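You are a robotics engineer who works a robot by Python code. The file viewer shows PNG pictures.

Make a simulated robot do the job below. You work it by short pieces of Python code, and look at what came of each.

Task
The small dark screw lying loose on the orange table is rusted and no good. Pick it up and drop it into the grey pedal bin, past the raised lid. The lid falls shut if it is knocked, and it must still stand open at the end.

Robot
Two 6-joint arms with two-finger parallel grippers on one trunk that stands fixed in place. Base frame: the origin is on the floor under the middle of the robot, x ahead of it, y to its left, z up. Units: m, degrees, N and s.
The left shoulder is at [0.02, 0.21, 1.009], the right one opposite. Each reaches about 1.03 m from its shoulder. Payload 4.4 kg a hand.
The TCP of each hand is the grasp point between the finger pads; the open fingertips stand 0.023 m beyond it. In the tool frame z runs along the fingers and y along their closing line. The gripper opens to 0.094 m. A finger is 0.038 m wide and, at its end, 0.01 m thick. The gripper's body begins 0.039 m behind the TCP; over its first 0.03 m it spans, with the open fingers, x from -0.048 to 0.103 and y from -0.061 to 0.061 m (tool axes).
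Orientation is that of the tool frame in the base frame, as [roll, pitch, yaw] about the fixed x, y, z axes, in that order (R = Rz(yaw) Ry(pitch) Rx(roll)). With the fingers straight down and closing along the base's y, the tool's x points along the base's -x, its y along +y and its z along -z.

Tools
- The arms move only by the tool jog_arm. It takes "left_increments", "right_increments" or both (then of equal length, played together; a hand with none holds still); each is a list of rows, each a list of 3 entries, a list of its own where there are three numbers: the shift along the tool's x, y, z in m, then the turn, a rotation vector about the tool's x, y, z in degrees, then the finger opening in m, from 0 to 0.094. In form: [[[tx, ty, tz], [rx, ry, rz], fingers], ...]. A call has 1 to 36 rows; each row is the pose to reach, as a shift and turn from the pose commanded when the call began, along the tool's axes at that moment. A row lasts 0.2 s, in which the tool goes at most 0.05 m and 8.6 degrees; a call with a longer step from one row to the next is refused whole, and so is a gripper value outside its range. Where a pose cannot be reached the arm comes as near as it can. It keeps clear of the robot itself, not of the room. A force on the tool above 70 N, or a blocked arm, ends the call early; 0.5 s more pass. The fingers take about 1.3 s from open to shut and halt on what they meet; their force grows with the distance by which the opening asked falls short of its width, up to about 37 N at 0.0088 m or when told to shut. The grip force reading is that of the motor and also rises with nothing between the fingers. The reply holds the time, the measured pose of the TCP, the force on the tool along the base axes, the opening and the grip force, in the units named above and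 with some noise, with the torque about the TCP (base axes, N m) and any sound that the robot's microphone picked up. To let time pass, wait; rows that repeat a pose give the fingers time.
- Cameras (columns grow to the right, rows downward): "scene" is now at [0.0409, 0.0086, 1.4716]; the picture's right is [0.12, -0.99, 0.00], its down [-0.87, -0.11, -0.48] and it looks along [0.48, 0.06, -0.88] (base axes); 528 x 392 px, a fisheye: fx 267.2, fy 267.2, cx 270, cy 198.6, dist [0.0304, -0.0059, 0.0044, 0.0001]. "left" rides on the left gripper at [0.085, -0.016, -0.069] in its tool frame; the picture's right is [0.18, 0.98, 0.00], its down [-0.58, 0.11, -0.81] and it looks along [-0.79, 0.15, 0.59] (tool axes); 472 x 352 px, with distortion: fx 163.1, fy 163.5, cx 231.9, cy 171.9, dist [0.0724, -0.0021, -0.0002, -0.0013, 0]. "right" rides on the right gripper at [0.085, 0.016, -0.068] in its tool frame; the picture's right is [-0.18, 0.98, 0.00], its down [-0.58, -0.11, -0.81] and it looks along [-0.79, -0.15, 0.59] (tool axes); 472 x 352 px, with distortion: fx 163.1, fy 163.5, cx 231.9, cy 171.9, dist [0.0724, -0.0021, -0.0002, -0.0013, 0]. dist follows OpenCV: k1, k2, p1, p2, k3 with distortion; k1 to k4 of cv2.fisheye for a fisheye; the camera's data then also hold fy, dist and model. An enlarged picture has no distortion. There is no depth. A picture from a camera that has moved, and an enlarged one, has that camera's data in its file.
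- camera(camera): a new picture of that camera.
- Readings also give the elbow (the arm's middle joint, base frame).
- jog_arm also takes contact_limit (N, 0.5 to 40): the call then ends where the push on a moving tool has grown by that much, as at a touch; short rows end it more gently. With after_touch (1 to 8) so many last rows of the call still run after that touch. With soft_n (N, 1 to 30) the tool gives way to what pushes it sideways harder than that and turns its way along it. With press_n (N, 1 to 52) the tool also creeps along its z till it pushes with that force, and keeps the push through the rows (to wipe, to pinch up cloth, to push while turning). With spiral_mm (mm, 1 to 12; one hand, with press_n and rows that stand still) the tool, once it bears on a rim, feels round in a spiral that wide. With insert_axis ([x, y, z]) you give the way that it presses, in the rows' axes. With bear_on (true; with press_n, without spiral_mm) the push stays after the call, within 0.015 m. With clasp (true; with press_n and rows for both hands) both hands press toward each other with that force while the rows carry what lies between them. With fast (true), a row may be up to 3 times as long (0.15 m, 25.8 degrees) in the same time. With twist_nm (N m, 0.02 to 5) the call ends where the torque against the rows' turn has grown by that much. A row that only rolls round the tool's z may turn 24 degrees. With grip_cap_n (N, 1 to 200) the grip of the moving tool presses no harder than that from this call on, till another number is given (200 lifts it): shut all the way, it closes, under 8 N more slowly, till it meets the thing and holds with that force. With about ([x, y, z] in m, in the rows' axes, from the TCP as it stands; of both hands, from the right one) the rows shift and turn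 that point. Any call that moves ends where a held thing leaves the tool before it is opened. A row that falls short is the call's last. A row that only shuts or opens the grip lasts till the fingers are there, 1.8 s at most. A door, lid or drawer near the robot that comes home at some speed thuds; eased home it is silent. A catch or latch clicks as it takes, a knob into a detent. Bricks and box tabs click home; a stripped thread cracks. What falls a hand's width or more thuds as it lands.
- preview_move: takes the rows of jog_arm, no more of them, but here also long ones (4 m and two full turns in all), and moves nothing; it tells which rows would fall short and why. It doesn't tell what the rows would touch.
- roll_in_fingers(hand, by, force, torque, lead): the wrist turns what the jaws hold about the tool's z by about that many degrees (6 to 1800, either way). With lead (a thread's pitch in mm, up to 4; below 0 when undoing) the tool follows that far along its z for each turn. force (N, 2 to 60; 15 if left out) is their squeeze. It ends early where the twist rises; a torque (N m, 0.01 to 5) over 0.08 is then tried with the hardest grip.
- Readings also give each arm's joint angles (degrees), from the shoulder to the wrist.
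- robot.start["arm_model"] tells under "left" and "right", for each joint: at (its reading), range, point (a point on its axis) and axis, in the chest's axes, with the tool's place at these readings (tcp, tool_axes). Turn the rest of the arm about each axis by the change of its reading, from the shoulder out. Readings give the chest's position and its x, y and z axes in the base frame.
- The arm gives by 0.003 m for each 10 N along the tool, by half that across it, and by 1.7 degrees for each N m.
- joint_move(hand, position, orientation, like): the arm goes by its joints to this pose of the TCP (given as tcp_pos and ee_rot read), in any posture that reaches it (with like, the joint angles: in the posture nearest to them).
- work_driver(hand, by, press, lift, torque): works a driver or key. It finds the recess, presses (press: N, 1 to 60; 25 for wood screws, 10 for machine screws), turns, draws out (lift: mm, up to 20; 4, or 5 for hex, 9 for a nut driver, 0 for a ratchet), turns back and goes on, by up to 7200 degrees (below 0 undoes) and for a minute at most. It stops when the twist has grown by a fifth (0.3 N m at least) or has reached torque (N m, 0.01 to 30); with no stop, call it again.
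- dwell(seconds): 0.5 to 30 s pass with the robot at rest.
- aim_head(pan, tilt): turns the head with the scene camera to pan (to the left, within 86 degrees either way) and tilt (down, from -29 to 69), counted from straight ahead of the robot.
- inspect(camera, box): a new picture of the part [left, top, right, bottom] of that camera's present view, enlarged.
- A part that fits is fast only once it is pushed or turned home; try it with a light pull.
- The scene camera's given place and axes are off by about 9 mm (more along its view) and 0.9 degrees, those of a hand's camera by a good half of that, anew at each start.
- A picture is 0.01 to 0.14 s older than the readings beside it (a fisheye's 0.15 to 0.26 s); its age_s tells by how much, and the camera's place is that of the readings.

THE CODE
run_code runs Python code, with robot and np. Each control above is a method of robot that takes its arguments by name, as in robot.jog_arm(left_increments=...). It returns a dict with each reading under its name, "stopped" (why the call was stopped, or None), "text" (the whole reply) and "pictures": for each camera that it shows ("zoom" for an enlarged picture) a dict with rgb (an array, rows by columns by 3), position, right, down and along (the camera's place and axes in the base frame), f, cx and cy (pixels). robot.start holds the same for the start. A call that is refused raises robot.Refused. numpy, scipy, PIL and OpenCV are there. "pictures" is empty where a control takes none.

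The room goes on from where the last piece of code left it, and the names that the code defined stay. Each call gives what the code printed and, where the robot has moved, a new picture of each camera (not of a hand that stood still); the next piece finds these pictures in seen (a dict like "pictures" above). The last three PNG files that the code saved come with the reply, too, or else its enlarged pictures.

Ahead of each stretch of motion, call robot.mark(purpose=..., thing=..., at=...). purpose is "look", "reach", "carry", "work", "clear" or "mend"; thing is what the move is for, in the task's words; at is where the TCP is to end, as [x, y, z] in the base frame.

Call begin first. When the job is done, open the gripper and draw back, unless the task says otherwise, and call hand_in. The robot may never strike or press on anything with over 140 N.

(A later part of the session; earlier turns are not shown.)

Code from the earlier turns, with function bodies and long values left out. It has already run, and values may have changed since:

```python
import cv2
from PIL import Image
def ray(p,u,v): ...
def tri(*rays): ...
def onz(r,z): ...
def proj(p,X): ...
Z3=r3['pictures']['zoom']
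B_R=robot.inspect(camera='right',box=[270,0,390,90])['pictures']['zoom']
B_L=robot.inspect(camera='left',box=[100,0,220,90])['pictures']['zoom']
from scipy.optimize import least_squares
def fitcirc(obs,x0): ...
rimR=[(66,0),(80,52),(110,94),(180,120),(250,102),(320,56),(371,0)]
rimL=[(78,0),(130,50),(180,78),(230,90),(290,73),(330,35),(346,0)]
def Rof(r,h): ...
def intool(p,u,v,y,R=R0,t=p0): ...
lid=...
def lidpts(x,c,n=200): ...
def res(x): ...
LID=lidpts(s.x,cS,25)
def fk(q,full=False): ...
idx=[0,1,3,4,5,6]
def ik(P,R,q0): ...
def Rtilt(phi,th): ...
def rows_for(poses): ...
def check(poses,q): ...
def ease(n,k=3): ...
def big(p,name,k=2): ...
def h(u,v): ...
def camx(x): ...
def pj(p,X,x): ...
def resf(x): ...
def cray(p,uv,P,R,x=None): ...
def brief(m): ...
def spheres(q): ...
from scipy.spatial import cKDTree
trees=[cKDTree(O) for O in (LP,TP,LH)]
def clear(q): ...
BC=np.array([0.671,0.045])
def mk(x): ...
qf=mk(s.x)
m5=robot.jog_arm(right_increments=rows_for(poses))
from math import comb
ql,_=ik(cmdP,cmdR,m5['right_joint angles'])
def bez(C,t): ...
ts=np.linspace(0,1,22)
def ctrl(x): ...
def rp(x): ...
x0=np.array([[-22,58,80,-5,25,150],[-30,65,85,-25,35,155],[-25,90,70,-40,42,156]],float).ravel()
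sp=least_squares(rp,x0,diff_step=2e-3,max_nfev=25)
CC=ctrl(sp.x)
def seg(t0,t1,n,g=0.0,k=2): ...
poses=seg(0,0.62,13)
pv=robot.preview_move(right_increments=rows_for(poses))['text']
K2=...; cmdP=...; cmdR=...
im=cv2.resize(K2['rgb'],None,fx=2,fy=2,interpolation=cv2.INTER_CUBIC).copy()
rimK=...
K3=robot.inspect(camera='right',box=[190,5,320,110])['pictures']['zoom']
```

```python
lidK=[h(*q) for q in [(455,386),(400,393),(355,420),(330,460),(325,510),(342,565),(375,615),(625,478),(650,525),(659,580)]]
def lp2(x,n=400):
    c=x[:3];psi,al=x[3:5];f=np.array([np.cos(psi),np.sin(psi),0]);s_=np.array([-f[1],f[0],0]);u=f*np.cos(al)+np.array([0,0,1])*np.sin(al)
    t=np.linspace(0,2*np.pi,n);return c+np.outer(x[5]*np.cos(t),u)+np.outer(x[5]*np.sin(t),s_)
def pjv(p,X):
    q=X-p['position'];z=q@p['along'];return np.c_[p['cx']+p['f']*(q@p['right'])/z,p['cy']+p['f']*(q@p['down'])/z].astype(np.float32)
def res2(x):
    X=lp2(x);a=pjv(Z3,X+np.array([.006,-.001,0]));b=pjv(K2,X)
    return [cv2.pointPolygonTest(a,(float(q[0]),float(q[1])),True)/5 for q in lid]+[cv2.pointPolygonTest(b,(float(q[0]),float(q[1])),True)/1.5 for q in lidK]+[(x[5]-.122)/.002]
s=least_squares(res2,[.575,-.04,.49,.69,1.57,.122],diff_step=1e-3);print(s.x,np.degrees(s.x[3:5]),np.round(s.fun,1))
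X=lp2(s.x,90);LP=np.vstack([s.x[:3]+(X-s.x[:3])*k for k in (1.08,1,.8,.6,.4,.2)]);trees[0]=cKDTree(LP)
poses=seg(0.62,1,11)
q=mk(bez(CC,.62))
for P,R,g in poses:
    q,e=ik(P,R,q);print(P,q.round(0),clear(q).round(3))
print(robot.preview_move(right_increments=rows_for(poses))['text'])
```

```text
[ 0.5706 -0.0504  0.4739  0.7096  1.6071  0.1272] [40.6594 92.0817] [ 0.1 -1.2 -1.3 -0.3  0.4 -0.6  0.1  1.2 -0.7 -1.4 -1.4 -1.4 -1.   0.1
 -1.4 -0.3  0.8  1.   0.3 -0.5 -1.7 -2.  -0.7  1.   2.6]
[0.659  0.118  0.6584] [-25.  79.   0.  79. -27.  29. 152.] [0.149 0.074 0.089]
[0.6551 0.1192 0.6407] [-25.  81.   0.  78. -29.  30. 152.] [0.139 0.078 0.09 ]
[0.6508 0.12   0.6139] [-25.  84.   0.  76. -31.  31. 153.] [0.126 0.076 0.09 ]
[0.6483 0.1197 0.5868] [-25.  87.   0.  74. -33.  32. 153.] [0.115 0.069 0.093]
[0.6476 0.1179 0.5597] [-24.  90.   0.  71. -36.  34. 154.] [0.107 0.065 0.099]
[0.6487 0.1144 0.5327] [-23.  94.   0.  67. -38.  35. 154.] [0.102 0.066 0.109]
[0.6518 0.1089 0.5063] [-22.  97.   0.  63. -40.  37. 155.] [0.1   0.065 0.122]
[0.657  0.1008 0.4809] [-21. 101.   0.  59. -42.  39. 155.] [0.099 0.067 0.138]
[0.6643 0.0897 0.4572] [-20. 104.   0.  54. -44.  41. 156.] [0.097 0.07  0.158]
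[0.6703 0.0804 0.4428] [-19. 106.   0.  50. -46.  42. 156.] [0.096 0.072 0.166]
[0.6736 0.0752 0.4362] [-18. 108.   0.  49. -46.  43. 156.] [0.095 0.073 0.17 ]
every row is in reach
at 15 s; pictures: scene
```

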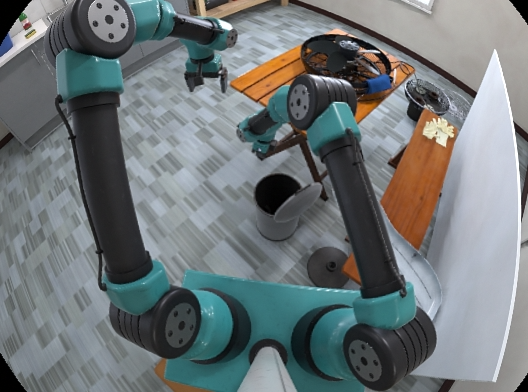

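```python
m7=robot.jog_arm(right_increments=rows_for(poses));cmdP,cmdR=poses[-1][0].copy(),poses[-1][1].copy()
brief(m7)
def gam(p,name,g=.45,k=2):Image.fromarray(cv2.resize((255*(p['rgb']/255.)**g).astype(np.uint8),None,fx=k,fy=k,interpolation=cv2.INTER_CUBIC)).save(name)
N1=robot.inspect(camera='scene',box=[235,140,335,240])['pictures']['zoom'];gam(N1,'n1.png',.7)
N2=robot.inspect(camera='right',box=[160,0,320,120])['pictures']['zoom'];gam(N2,'n2.png')
```

```text
None {'time_s': 17.1, 'right_tcp_pos': [0.6726, 0.0764, 0.438], 'right_ee_rot': [176.8, 10.1, 81.0], 'right_contact_force': [0.4, -0.1, -0.3], 'right_ft_torque': [-0.01, -0.02, -0.02], 'right_gripper_width': 0.0043, 'right_finger_force': 16.5, 'right_joint angles': [-18.3, 107.5, 0.0, 48.8, -46.5, 42.6, 156.8], 'right_elbow': [0.432, -0.0204, 0.8849], "right joints allow a turn about the tool's z of": [10.0, -330.0]}
corner [0.6703 0.0537 0.4187]
at 17 s; pictures: scene, right, n1.png, n2.png
```

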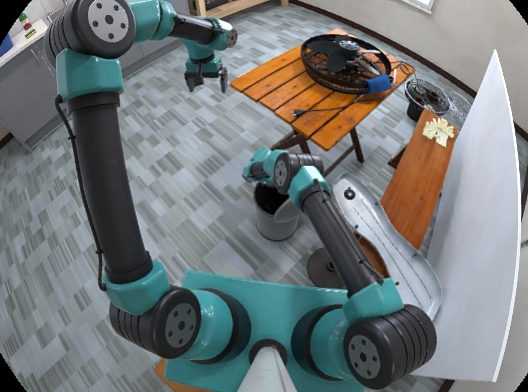

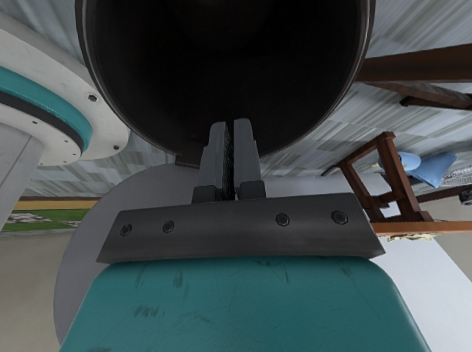

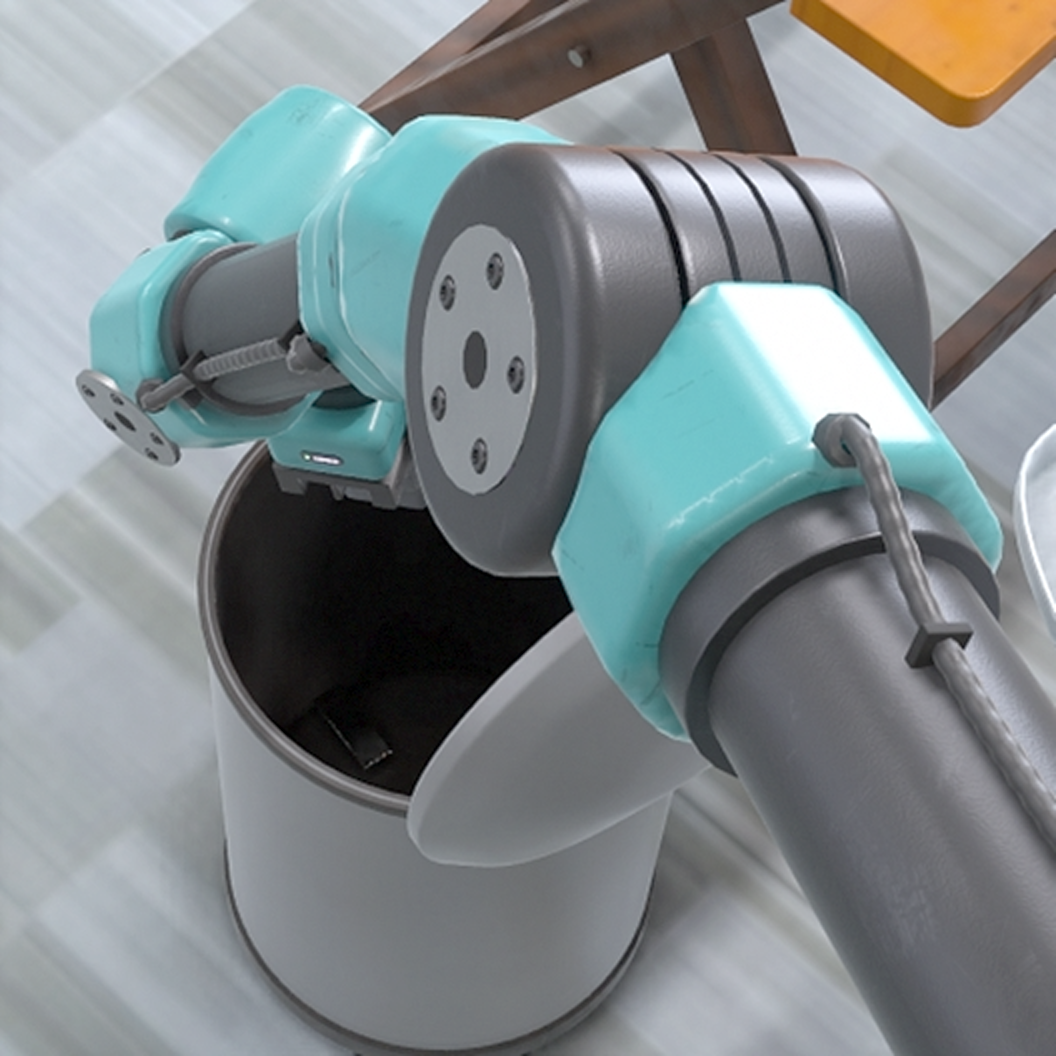

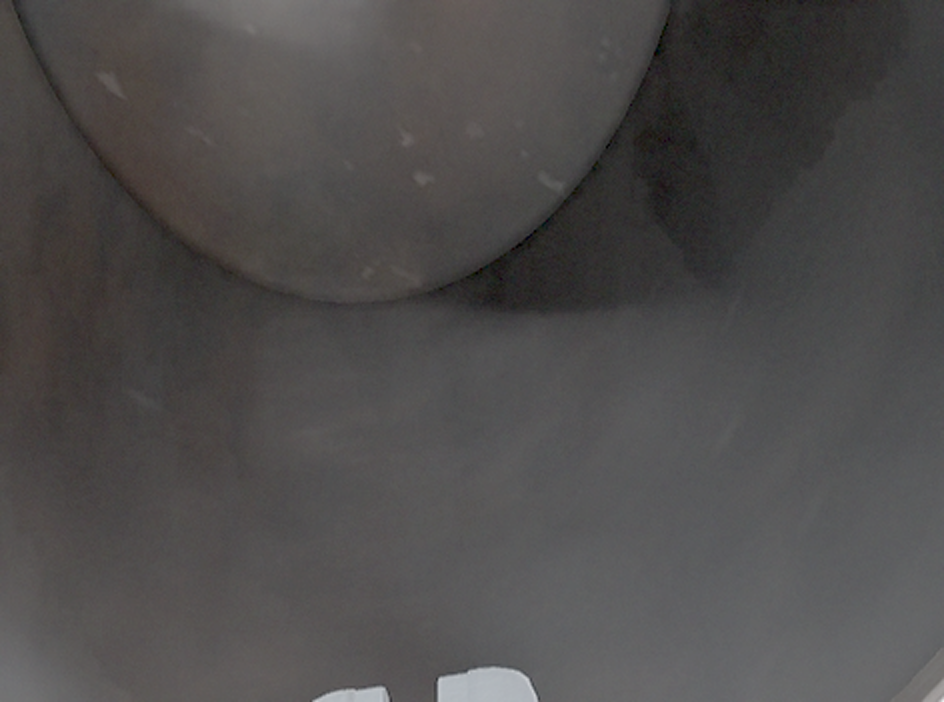

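```python
Pend=fk(mk(bez(CC,0.36)))[0];print(Pend)
robot.mark(purpose='clear',thing='small dark screw',at=Pend.tolist())
m8=robot.jog_arm(right_increments=[[[0,0,0],[0,0,0],0.04]])
brief(m8);print(m8['text'])
N3=robot.inspect(camera='right',box=[160,0,320,120])['pictures']['zoom'];gam(N3,'n3.png')
N4=robot.inspect(camera='scene',box=[250,170,310,230])['pictures']['zoom'];gam(N4,'n4.png',.45)
```

```text
[0.736  0.0875 0.7974]
None {'time_s': 18.1, 'right_tcp_pos': [0.6725, 0.0764, 0.4381], 'right_ee_rot': [176.8, 10.1, 81.0], 'right_contact_force': [-0.6, -0.3, 0.3], 'right_mean force': [-0.04, 0.17, 0.05], 'right_ft_torque': [0.02, 0.0, 0.01], 'right_gripper_width': 0.0403, 'right_finger_force': 0.1, 'right_joint angles': [-18.3, 107.5, 0.0, 48.9, -46.5, 42.6, 156.8], 'right_elbow': [0.432, -0.0204, 0.8849], "right joints allow a turn about the tool's z of": [10.0, -330.0]}
corner [0.6702 0.0537 0.4188]
time_s: 18.1
left_tcp_pos: [0.6674, 0.2796, 0.9828]
left_ee_rot: [-179.9, 0.1, 179.9]
left_contact_force: [0.0, 0.6, -0.1]
left_mean force: [-0.15, 0.18, 0.06]
left_ft_torque: [0.0, 0.01, -0.02]
left_gripper_width: 0.0941
left_finger_force: 0.1
left_joint angles: [-4.4, 37.1, 0.0, 92.7, -24.8, 54.4, 19.6]
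left_elbow: [0.3335, 0.3071, 1.3429]
right_tcp_pos: [0.6725, 0.0764, 0.4381]
right_ee_rot: [176.8, 10.1, 81.0]
right_contact_force: [-0.6, -0.3, 0.3]
right_mean force: [-0.04, 0.17, 0.05]
right_ft_torque: [0.02, 0.0, 0.01]
right_gripper_width: 0.0403
right_finger_force: 0.1
right_joint angles: [-18.3, 107.5, 0.0, 48.9, -46.5, 42.6, 156.8]
right_elbow: [0.432, -0.0204, 0.8849]
right joints allow a turn about the tool's z of: [10.0, -330.0]
chest position: [-0.0005, -0.0002, 1.008]
chest axes: [[1.0, 0.0, 0.0], [0.0, 1.0, 0.0], [0.0, 0.0, 1.0]]
head pan, tilt: [7.0, 61.2]
heard: thud
at 18 s; pictures: scene, right, n3.png, n4.png
```

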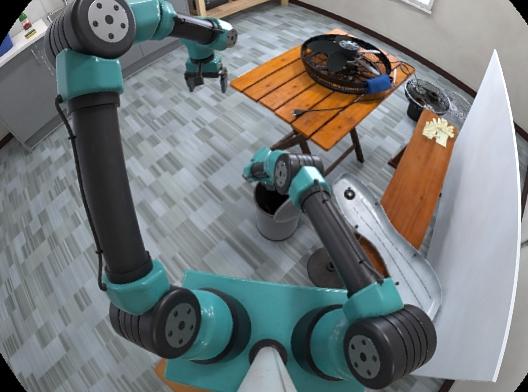

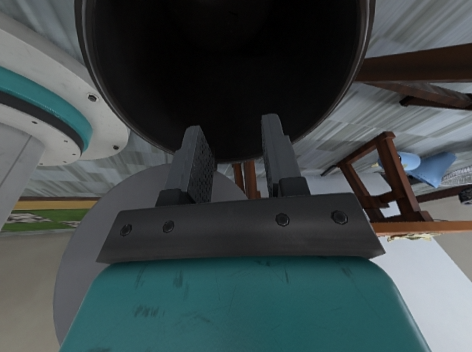

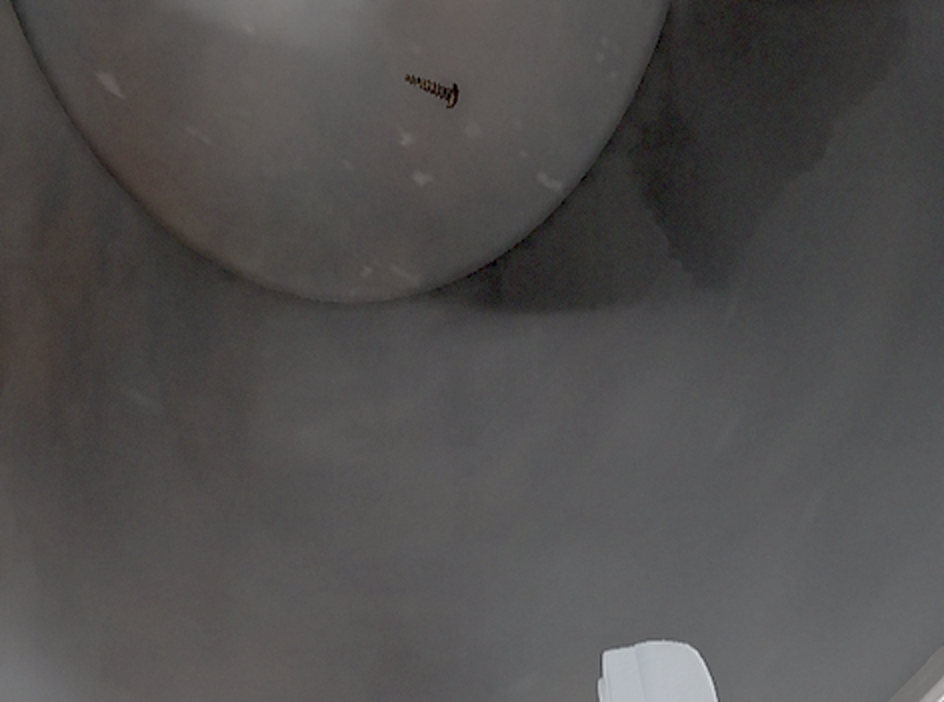

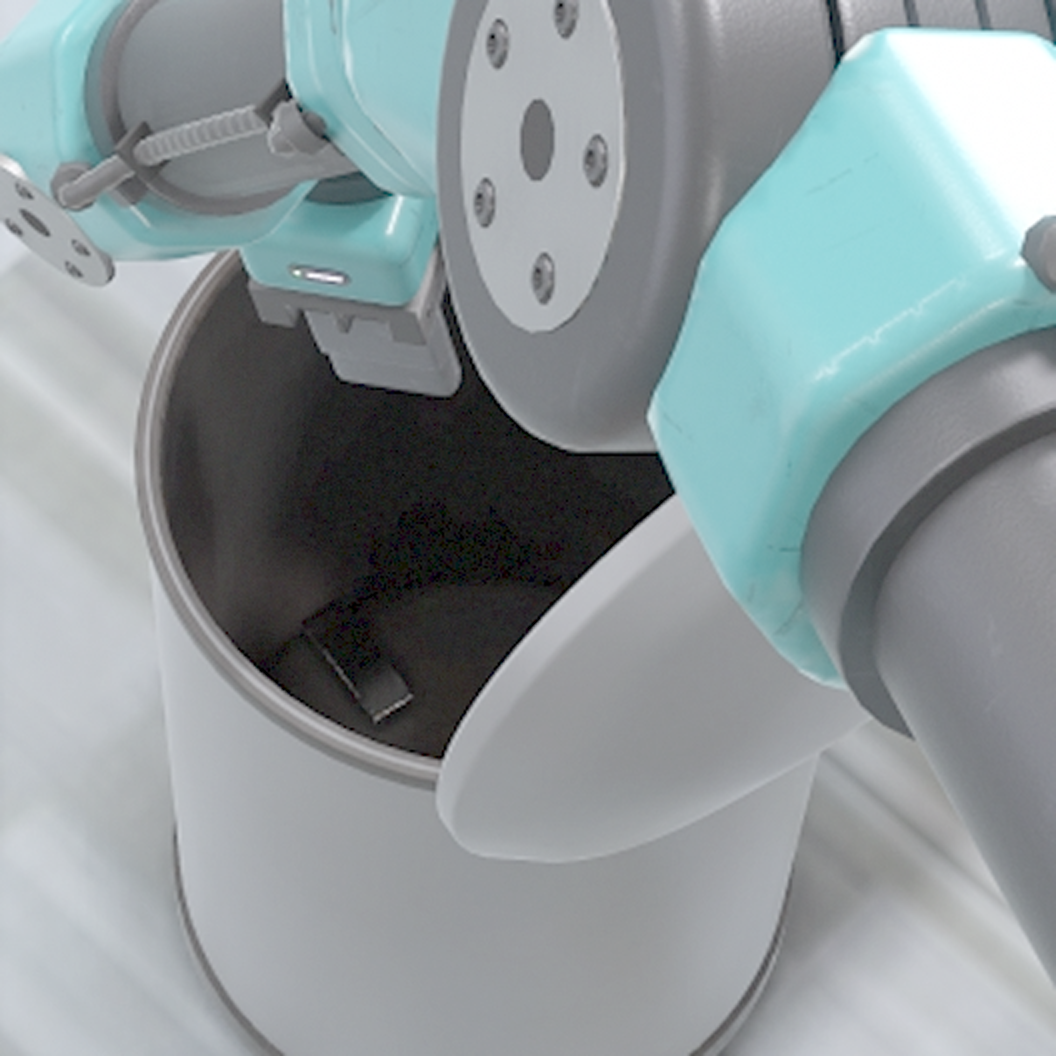

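```python
poses=seg(1,0.36,14)
poses=[(P,R,min(0.094,0.04+0.054*(i+1)/10)) for i,(P,R,g) in enumerate(poses)]
mn=[min(T.query(np.array([P+R@[x,y*(g/2+.02),z] for x in(-.02,.02) for y in(-1,1) for z in(-.04,.023)]))[0].min() for P,R,g in poses) for T in trees];print(mn)
assert min(mn)>0.04
m9=robot.jog_arm(right_increments=rows_for(poses));cmdP,cmdR=poses[-1][0].copy(),poses[-1][1].copy()
brief(m9);print('heard' in m9['text'])
robot.inspect(camera='scene',box=[240,160,340,250]);robot.inspect(camera='scene',box=[225,25,425,160]);robot.inspect(camera='left',box=[0,40,200,190])
```

```text
[np.float64(0.11390308605495574), np.float64(0.03996648266060389), np.float64(0.14406068841087533)]
Traceback (most recent call last):
  File "code27", line 5, in <module>
    assert min(mn)>0.04
           ^^^^^^^^^^^^
AssertionError
at 18 s; pictures: none, as the robot has not moved
```

```python
poses=[(P,R,0.04+0.054*max(0,(i-8)/5)) for i,(P,R,g) in enumerate(poses)]
mn=[min(T.query(np.array([P+R@[x,y*(g/2+.02),z] for x in(-.02,.02) for y in(-1,1) for z in(-.04,.023)]))[0].min() for T in trees) for P,R,g in poses];print(np.round(mn,3))
assert min(mn)>0.035
m9=robot.jog_arm(right_increments=rows_for(poses));cmdP,cmdR=poses[-1][0].copy(),poses[-1][1].copy()
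brief(m9);print('heard' in m9['text'])
robot.inspect(camera='scene',box=[240,160,340,250]);robot.inspect(camera='right',box=[120,0,330,160]);robot.inspect(camera='scene',box=[225,25,425,160]);
```

```text
[0.116 0.118 0.121 0.125 0.128 0.132 0.122 0.109 0.099 0.086 0.065 0.048
 0.047 0.05 ]
None {'time_s': 21.3, 'right_tcp_pos': [0.7353, 0.0874, 0.797], 'right_ee_rot': [177.5, -23.2, 63.0], 'right_contact_force': [0.2, -0.4, 0.7], 'right_ft_torque': [0.01, 0.0, -0.02], 'right_gripper_width': 0.0939, 'right_finger_force': 0.1, 'right_joint angles': [-22.6, 67.0, 0.0, 78.0, -12.3, 24.0, 148.7], 'right_elbow': [0.4314, -0.0969, 1.2049], "right joints allow a turn about the tool's z of": [20.0, -320.0]}
corner [0.7324 0.0794 0.7684]
False
at 21 s; pictures: scene, right, 056_zoom.png, 057_zoom.png, 058_zoom.png
```

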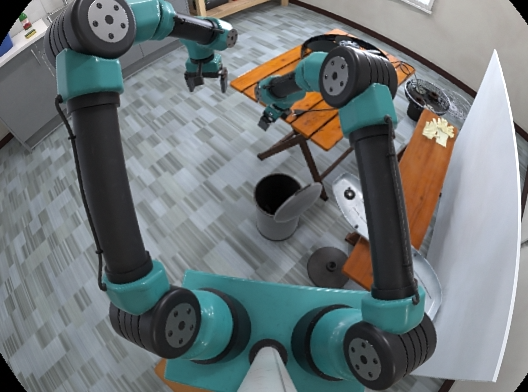

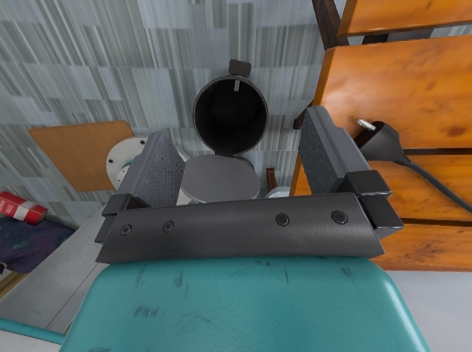

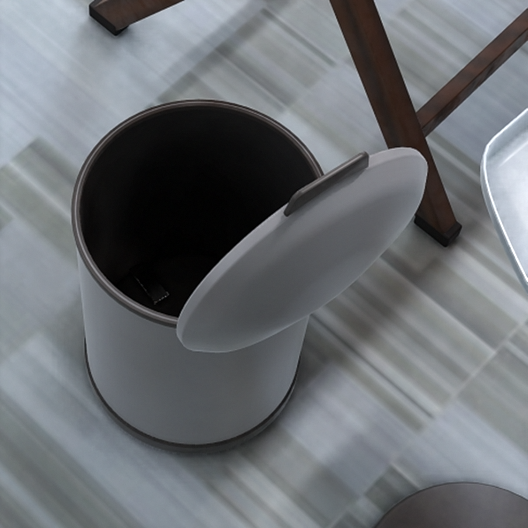

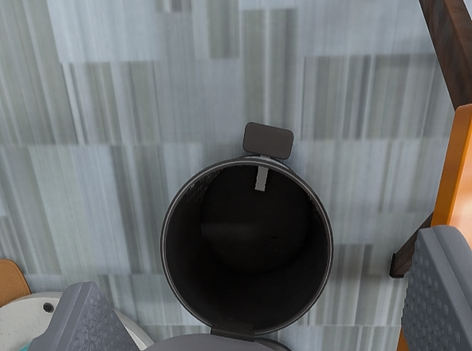

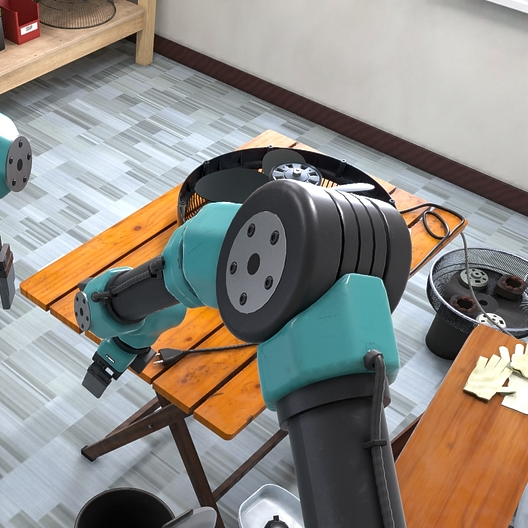

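```python
gam(robot.inspect(camera='right',box=[195,78,275,138])['pictures']['zoom'],'last.png',.45)
```

```text
at 21 s; pictures: last.png
```

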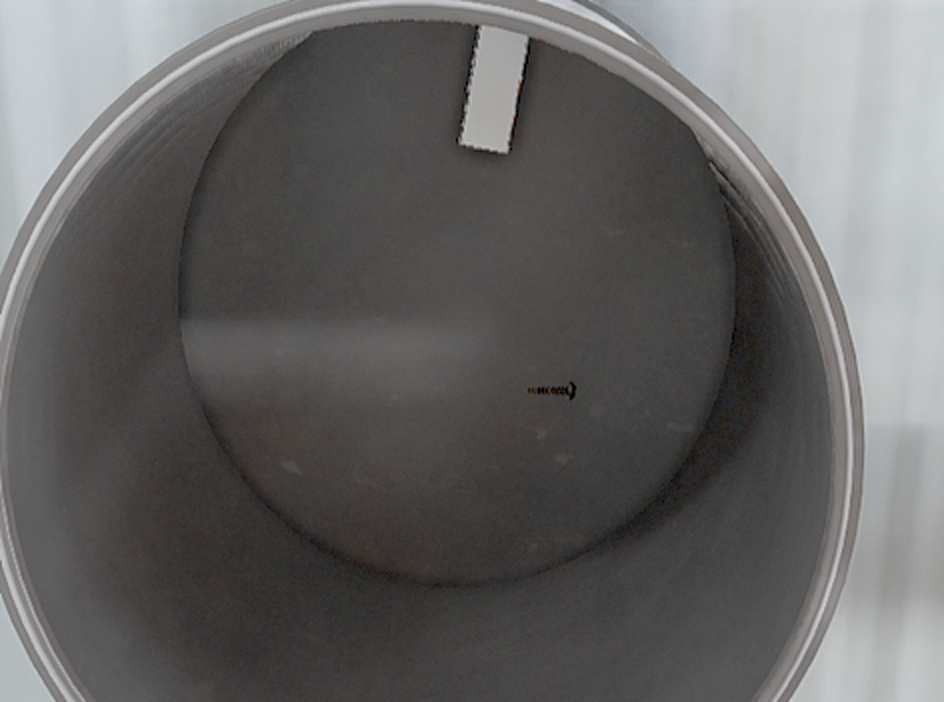

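Request:
hand_in()

```text
Handed in.
```

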